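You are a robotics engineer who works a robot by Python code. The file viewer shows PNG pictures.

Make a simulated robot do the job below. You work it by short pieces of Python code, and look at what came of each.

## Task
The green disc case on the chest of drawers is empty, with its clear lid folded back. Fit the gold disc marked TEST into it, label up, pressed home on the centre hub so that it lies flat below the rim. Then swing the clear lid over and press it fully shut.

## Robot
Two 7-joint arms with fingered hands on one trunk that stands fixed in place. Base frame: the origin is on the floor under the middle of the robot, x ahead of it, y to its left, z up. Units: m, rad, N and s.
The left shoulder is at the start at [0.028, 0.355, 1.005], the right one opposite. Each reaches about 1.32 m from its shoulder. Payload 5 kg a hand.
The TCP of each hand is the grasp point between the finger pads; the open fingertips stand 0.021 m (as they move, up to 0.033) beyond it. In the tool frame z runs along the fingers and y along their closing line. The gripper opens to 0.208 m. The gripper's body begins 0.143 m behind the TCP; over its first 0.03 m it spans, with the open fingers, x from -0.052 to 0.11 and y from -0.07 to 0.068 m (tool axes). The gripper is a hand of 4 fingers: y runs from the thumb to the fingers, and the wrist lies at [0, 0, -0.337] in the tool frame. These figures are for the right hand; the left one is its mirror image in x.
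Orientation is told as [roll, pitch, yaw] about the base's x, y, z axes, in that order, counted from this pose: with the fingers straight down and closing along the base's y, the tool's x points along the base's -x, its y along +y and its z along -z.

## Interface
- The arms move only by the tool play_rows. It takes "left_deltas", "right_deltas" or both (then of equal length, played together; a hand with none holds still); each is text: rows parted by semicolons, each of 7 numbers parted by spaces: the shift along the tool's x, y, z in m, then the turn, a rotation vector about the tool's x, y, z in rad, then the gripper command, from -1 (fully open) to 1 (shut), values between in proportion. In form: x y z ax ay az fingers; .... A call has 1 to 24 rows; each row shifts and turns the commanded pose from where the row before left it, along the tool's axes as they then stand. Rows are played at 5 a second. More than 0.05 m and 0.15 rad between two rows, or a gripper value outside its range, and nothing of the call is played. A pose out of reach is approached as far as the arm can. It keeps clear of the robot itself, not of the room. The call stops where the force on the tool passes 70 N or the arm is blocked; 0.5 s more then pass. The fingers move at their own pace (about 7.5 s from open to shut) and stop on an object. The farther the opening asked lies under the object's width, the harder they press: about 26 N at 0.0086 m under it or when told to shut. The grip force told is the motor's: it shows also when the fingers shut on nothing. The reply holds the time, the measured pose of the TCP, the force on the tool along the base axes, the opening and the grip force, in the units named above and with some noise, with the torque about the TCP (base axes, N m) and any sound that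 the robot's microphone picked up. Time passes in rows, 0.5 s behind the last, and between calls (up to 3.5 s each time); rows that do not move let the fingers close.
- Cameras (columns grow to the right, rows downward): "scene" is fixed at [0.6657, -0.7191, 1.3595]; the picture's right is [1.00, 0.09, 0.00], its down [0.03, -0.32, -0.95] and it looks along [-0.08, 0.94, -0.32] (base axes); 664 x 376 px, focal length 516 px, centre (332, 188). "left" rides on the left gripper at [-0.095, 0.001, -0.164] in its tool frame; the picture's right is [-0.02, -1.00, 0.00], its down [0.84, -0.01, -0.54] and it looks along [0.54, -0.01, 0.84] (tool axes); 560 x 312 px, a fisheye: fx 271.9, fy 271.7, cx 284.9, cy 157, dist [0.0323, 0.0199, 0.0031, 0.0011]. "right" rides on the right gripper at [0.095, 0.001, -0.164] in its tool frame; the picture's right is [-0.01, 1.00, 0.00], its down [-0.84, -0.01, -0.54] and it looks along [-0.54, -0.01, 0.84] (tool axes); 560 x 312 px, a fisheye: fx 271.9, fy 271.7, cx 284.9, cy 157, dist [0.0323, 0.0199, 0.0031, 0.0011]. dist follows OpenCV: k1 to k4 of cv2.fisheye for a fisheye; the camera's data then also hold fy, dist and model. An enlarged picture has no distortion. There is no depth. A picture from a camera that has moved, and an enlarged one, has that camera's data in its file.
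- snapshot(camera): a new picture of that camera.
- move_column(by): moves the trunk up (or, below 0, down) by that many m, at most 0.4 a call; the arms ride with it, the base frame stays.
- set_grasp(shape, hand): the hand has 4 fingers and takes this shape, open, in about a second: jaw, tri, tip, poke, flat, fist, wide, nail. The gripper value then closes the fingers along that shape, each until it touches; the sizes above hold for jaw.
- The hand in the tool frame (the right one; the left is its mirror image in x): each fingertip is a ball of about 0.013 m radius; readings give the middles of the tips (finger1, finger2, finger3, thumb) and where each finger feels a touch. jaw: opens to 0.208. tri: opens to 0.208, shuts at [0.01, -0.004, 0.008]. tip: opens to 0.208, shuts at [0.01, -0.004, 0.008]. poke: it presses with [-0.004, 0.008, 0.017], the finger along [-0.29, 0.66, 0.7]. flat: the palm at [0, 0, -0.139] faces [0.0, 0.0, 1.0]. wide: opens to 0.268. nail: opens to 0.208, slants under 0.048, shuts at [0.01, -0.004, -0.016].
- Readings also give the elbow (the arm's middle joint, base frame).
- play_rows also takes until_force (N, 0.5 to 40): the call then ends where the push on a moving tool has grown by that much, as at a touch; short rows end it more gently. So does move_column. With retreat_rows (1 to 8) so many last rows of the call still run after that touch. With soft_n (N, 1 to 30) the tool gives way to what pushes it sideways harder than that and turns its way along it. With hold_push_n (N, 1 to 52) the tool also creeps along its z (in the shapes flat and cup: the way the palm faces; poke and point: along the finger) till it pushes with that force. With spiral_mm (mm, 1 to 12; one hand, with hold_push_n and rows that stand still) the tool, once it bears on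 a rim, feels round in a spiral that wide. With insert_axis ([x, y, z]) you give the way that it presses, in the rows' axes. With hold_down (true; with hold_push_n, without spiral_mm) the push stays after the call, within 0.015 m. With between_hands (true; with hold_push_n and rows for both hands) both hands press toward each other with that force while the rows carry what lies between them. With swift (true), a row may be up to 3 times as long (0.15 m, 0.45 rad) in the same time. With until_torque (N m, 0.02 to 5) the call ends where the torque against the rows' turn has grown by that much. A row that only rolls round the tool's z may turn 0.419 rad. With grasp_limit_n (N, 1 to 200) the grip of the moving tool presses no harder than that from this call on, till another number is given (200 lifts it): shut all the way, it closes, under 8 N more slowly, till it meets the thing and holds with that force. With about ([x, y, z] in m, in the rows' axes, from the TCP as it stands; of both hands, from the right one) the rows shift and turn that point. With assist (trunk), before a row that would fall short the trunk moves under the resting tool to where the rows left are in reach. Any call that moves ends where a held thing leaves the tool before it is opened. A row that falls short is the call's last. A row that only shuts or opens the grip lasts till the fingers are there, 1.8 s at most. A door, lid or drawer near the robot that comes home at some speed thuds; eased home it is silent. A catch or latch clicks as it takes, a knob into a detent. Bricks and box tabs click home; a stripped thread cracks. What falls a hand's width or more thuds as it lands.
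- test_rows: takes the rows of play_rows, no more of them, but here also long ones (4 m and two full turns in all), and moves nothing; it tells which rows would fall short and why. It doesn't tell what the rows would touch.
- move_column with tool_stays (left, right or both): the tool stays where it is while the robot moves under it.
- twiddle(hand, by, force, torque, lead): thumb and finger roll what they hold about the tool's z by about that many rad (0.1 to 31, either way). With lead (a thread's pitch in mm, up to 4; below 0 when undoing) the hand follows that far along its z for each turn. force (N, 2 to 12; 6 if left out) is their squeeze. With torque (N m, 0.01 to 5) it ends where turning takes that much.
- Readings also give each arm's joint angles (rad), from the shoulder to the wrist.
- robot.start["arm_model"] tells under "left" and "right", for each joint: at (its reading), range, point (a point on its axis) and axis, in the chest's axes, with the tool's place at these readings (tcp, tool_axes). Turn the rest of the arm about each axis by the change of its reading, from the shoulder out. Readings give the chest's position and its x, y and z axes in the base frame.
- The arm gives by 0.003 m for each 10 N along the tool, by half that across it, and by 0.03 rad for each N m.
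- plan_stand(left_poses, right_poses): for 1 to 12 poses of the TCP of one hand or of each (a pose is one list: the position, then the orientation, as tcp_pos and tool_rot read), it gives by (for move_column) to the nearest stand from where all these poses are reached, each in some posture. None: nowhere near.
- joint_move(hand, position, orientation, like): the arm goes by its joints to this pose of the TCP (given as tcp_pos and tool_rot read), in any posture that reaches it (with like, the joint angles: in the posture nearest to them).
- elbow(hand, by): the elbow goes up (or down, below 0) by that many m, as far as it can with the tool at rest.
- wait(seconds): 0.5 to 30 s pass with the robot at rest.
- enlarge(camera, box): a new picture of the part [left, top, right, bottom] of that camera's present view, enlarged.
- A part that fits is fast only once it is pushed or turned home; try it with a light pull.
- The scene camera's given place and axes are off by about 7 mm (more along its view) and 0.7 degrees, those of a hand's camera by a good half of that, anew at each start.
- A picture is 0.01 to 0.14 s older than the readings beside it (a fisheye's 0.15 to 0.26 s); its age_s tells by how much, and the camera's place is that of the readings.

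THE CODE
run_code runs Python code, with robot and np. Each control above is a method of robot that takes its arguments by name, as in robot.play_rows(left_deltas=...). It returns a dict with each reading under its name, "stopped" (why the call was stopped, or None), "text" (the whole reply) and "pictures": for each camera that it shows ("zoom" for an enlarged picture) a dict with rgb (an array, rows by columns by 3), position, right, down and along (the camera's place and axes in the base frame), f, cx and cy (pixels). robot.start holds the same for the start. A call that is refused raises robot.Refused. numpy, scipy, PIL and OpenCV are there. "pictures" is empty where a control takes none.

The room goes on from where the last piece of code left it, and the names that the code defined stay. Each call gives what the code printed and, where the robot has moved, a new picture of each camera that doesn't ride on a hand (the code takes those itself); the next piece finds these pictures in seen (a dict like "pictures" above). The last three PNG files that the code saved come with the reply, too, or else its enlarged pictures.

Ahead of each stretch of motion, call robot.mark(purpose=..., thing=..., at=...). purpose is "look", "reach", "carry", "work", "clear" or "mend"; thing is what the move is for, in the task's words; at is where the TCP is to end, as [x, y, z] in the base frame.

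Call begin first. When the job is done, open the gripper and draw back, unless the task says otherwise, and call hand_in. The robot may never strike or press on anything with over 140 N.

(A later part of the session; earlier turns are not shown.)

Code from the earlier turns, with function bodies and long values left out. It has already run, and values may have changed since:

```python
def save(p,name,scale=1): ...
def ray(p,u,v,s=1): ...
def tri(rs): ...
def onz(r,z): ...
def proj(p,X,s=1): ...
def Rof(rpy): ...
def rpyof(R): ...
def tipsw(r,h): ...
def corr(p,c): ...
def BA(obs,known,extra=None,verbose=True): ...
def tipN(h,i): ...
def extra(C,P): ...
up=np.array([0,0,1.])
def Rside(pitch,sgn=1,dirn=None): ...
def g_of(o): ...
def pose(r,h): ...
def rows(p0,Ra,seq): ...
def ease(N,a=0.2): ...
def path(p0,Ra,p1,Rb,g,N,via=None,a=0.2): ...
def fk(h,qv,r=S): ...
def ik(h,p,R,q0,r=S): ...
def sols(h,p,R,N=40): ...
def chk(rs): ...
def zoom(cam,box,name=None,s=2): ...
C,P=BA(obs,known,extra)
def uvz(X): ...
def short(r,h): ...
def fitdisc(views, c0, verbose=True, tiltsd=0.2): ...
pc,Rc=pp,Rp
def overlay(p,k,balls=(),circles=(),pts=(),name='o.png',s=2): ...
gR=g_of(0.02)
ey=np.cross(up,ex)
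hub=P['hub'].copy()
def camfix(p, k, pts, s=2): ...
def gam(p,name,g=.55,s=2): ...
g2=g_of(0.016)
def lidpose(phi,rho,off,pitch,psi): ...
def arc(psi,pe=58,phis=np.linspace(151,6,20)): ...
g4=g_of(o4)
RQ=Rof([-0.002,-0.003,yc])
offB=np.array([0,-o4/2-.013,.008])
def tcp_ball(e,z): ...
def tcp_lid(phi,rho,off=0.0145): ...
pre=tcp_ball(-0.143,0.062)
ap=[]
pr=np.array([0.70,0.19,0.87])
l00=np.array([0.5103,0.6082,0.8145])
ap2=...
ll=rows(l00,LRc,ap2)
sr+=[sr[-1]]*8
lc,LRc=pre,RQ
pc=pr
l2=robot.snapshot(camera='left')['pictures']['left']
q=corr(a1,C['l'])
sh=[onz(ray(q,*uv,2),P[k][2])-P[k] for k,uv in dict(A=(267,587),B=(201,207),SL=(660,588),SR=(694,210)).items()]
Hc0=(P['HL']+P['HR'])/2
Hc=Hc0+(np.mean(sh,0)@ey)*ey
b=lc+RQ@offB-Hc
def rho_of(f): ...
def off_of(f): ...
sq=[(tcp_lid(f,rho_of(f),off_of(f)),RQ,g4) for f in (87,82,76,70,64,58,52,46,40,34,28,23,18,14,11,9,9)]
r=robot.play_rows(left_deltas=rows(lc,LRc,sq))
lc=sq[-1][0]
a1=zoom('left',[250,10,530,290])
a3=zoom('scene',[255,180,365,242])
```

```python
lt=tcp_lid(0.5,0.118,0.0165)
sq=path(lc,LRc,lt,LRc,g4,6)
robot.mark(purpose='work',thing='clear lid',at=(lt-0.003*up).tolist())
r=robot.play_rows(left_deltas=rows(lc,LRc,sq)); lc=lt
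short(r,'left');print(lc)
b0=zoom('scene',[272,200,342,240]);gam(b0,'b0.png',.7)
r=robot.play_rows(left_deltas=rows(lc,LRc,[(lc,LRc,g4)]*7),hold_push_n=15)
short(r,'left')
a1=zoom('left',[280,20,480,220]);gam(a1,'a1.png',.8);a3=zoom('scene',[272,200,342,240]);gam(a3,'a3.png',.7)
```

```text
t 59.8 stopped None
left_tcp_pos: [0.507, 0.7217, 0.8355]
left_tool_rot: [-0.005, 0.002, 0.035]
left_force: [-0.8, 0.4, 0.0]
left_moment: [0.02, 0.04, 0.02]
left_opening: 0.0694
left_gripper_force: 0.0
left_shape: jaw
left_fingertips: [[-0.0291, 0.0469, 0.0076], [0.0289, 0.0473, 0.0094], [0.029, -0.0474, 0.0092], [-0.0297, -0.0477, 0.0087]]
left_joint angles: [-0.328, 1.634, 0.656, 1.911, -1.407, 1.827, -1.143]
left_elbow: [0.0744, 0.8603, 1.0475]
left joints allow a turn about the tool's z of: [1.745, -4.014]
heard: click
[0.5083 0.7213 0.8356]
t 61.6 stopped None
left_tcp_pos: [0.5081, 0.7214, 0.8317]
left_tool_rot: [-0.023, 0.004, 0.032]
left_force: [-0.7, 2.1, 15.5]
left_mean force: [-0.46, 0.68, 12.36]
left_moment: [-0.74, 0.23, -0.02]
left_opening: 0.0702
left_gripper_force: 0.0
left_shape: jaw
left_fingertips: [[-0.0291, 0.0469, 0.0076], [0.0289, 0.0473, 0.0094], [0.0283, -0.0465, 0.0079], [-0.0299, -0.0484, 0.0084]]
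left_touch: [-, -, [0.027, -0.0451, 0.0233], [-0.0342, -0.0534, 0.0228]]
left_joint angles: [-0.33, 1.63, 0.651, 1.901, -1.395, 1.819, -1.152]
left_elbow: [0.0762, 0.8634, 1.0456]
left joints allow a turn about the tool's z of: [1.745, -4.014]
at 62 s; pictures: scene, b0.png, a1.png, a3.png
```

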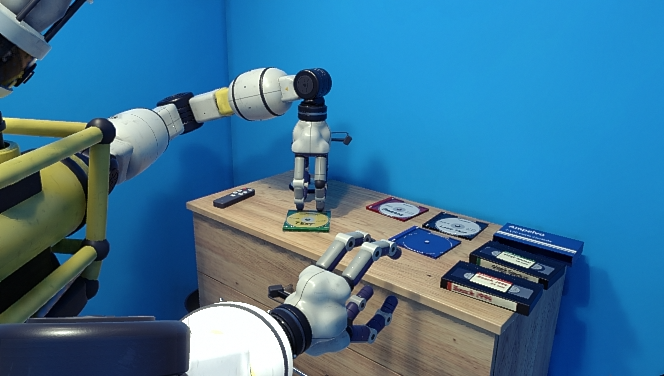

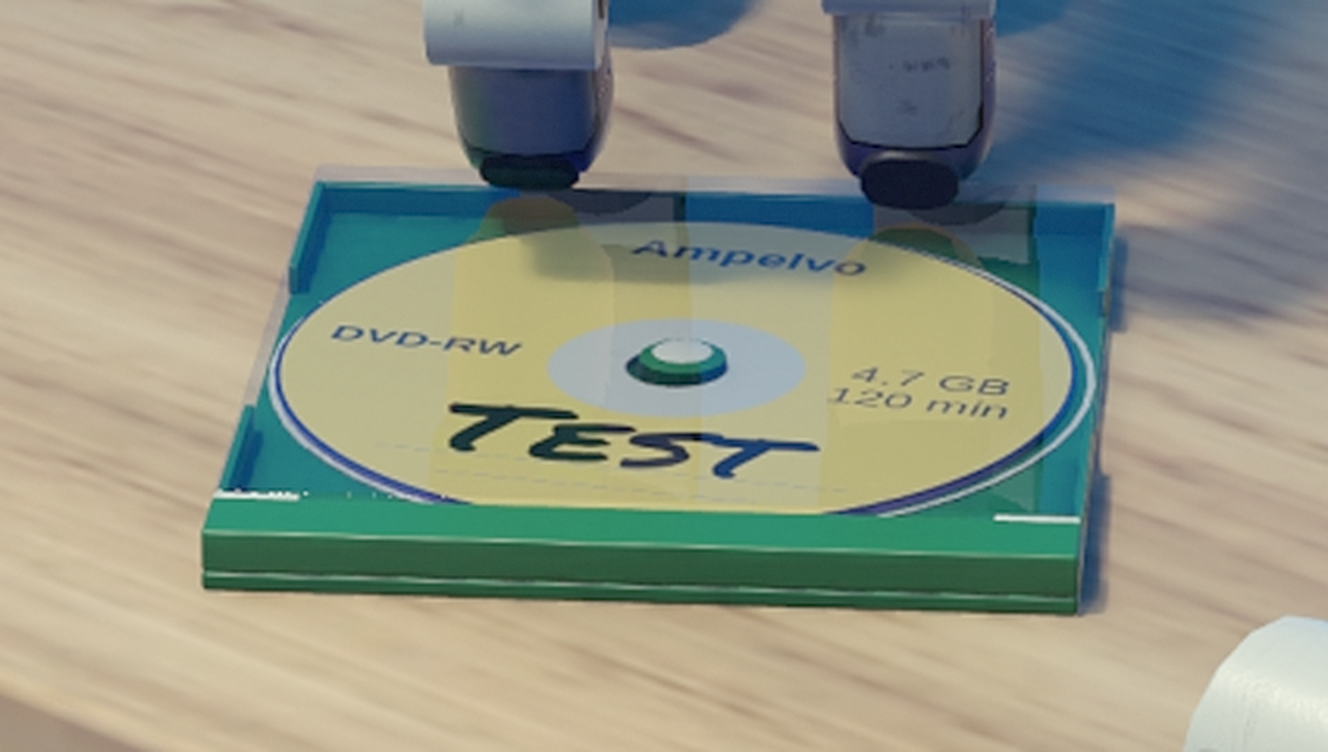

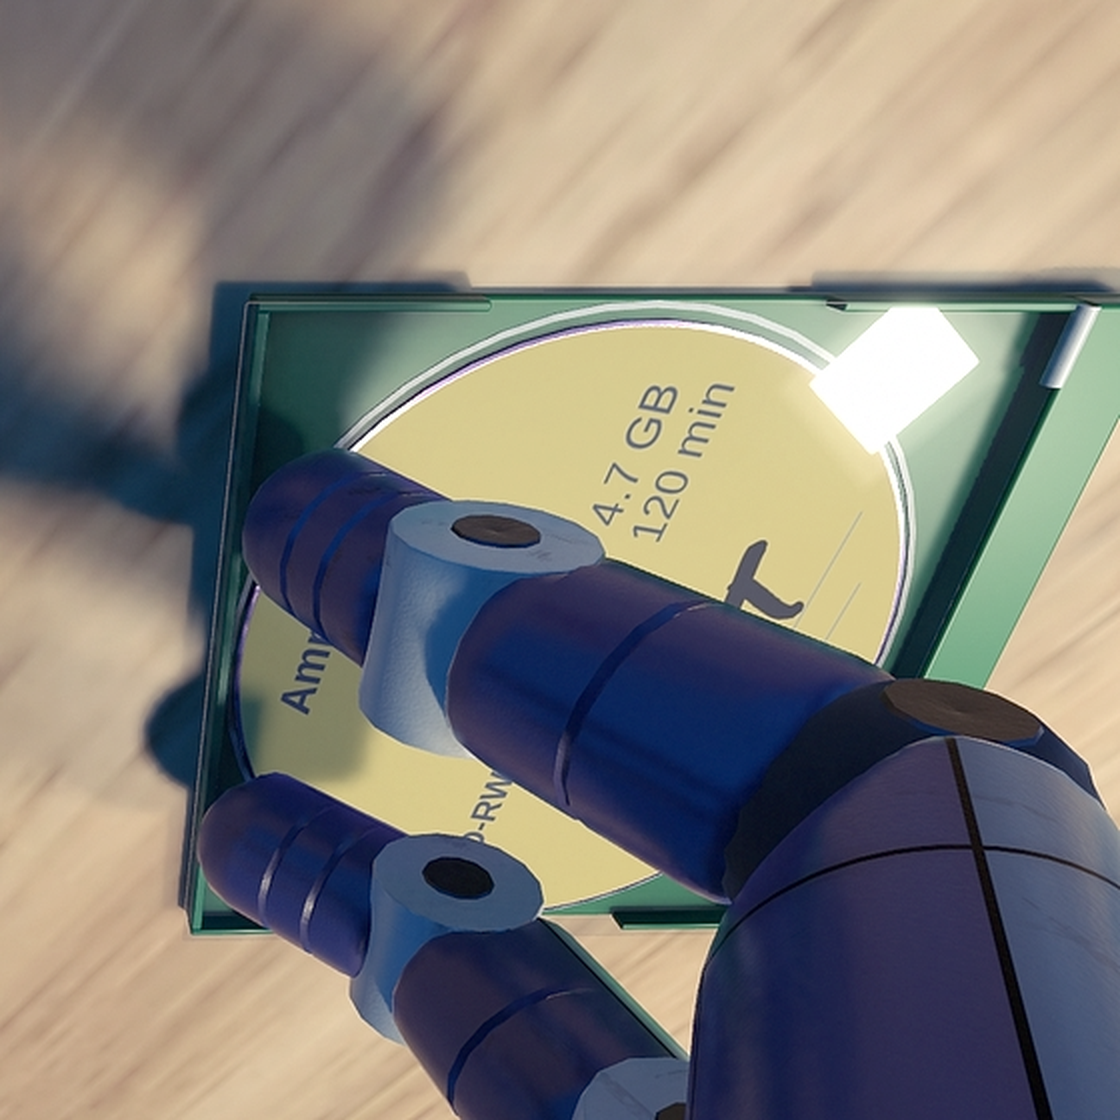

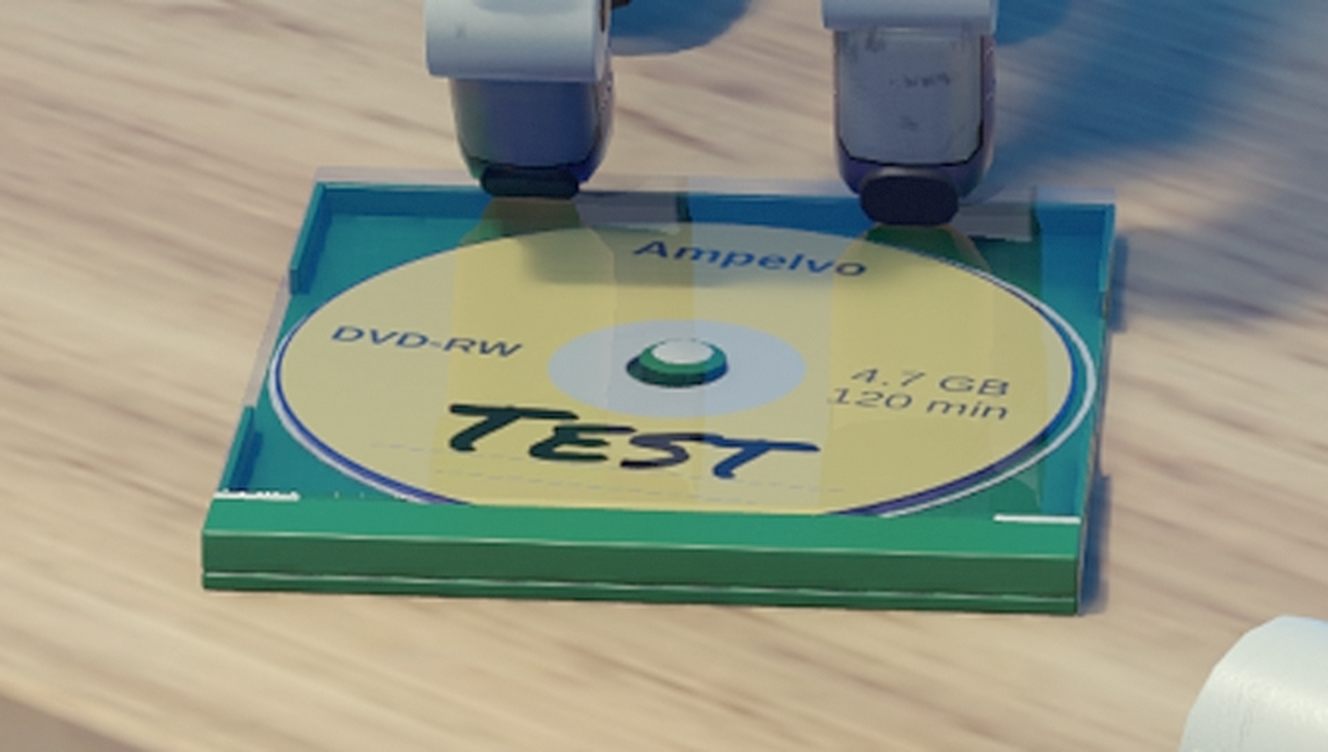

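```python
lt=lc+np.array([0,0,0.18])
sq=path(lc,LRc,lt,LRc,-1,12); sq=[(a,B_,g4 if i<3 else -1) for i,(a,B_,g) in enumerate(sq)]
robot.mark(purpose='clear',thing='green disc case',at=(lt-0.009*up).tolist())
r=robot.play_rows(left_deltas=rows(lc,LRc,sq)); lc=lt
short(r,'left')
l3=robot.snapshot(camera='left')['pictures']['left'];u,v=proj(corr(l3,C['l']),hub+Hc-Hc0)
a1=zoom('left',[u-70,max(0,v-70),u+70,max(0,v-70)+140]);gam(a1,'a1.png',.8);a3=zoom('scene',[272,200,342,240]);gam(a3,'a3.png',.7)
a6=zoom('scene',[180,120,600,356],'a6.png')
```

```text
t 64.5 stopped None
left_tcp_pos: [0.5078, 0.7212, 1.0056]
left_tool_rot: [-0.007, -0.001, 0.033]
left_force: [-0.1, -0.8, 0.6]
left_moment: [0.03, -0.07, -0.01]
left_opening: 0.2075
left_gripper_force: 0.0
left_shape: jaw
left_fingertips: [[-0.0287, 0.1169, 0.008], [0.0293, 0.1169, 0.0079], [0.0285, -0.1168, 0.0073], [-0.03, -0.1169, 0.0082]]
left_joint angles: [-0.155, 1.852, 0.639, 1.73, -1.196, 1.939, -1.189]
left_elbow: [0.0868, 0.842, 1.1584]
left joints allow a turn about the tool's z of: [1.745, -4.538]
at 64 s; pictures: scene, a1.png, a3.png, a6.png
```

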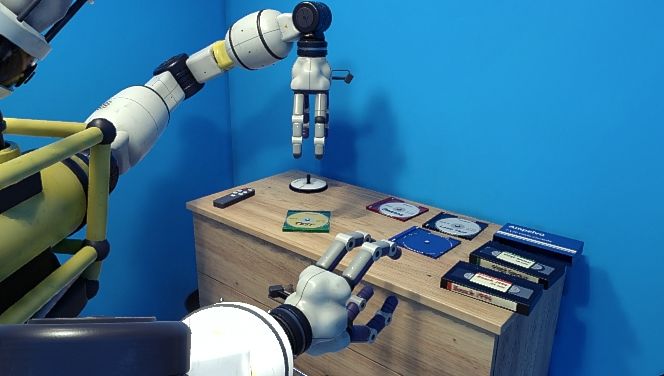

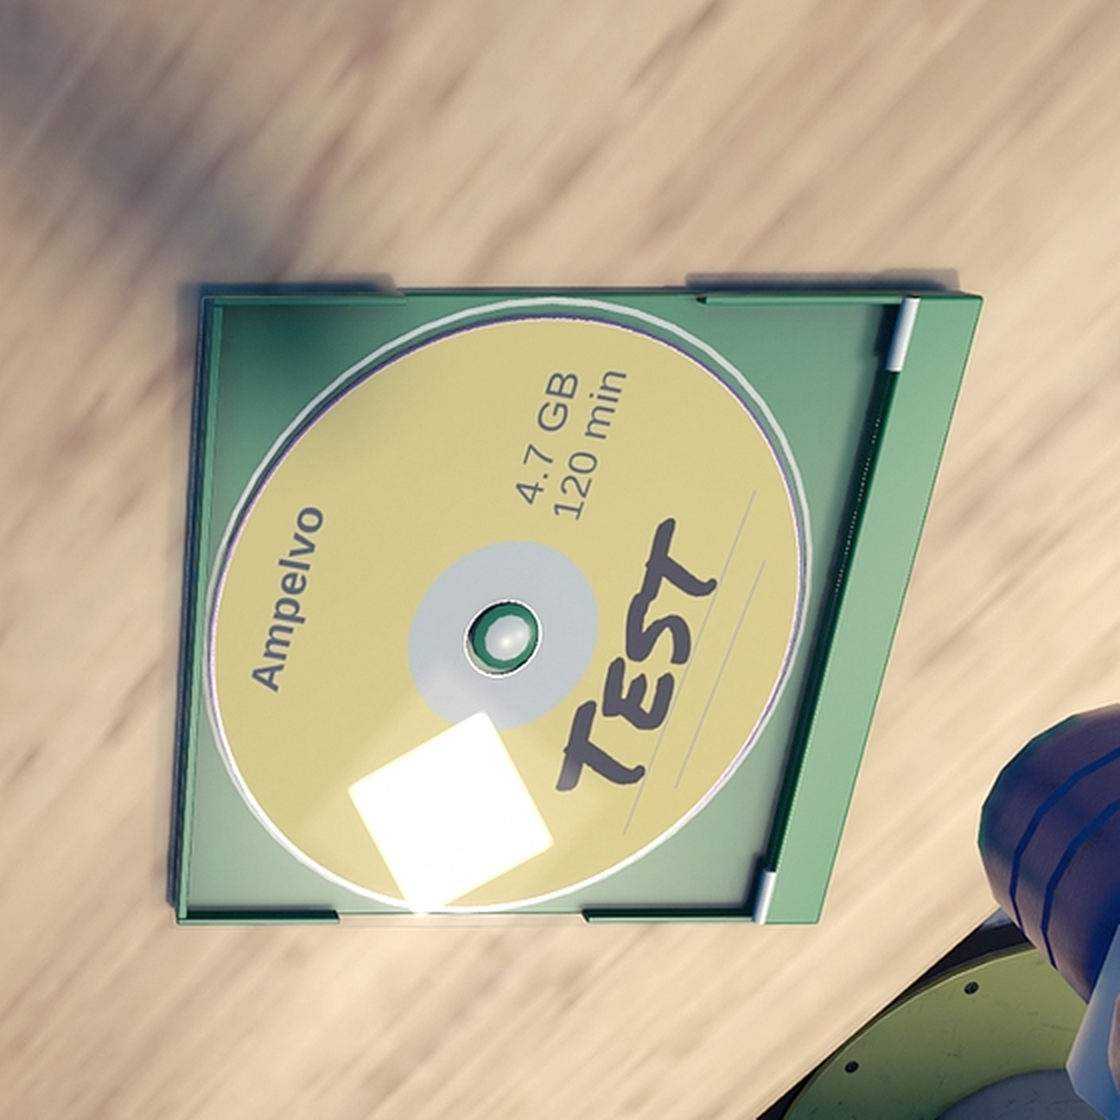

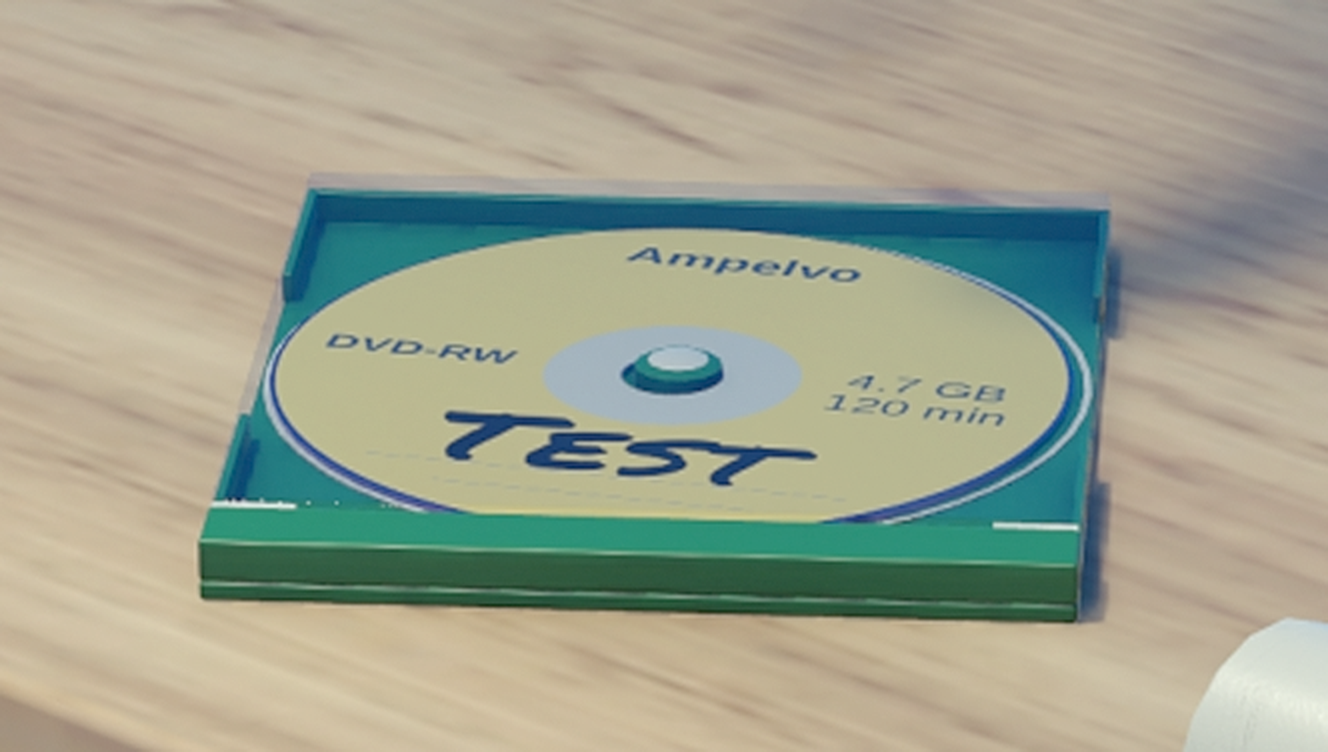

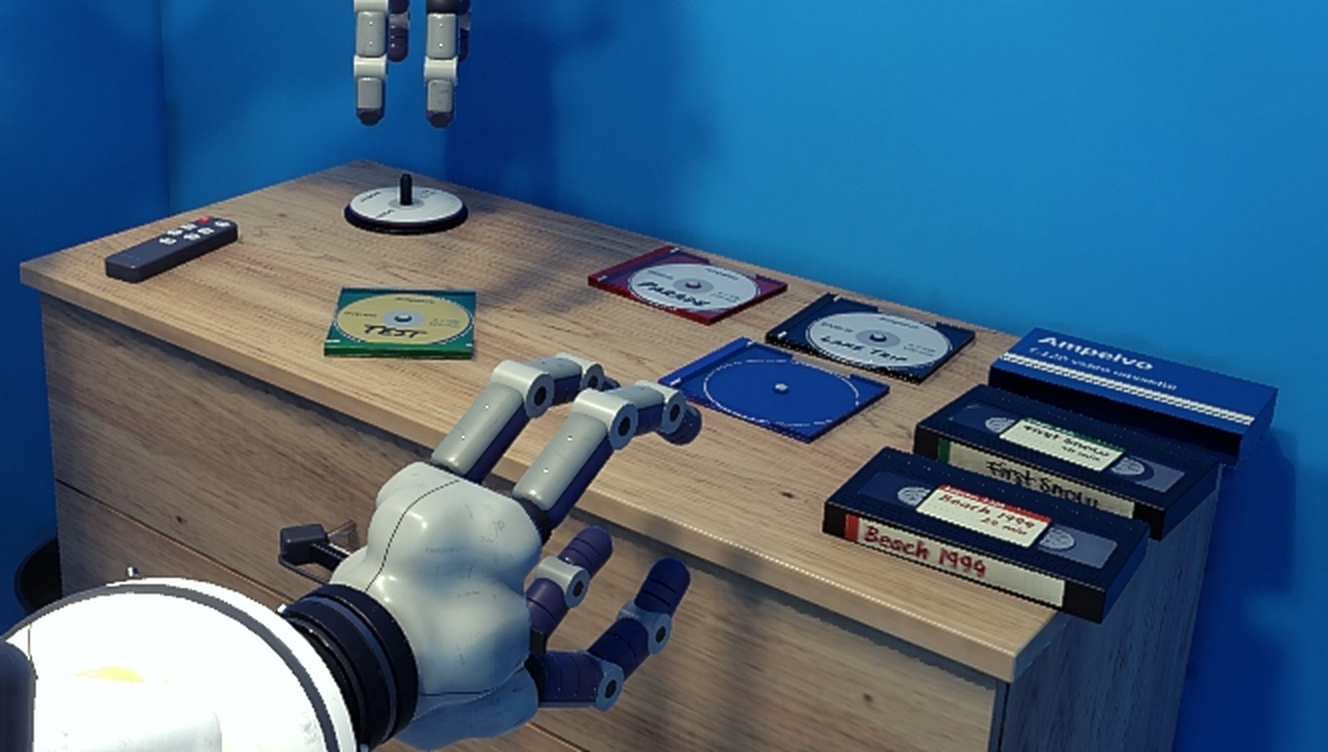

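Request:
hand_in()

```text
Handed in.
```

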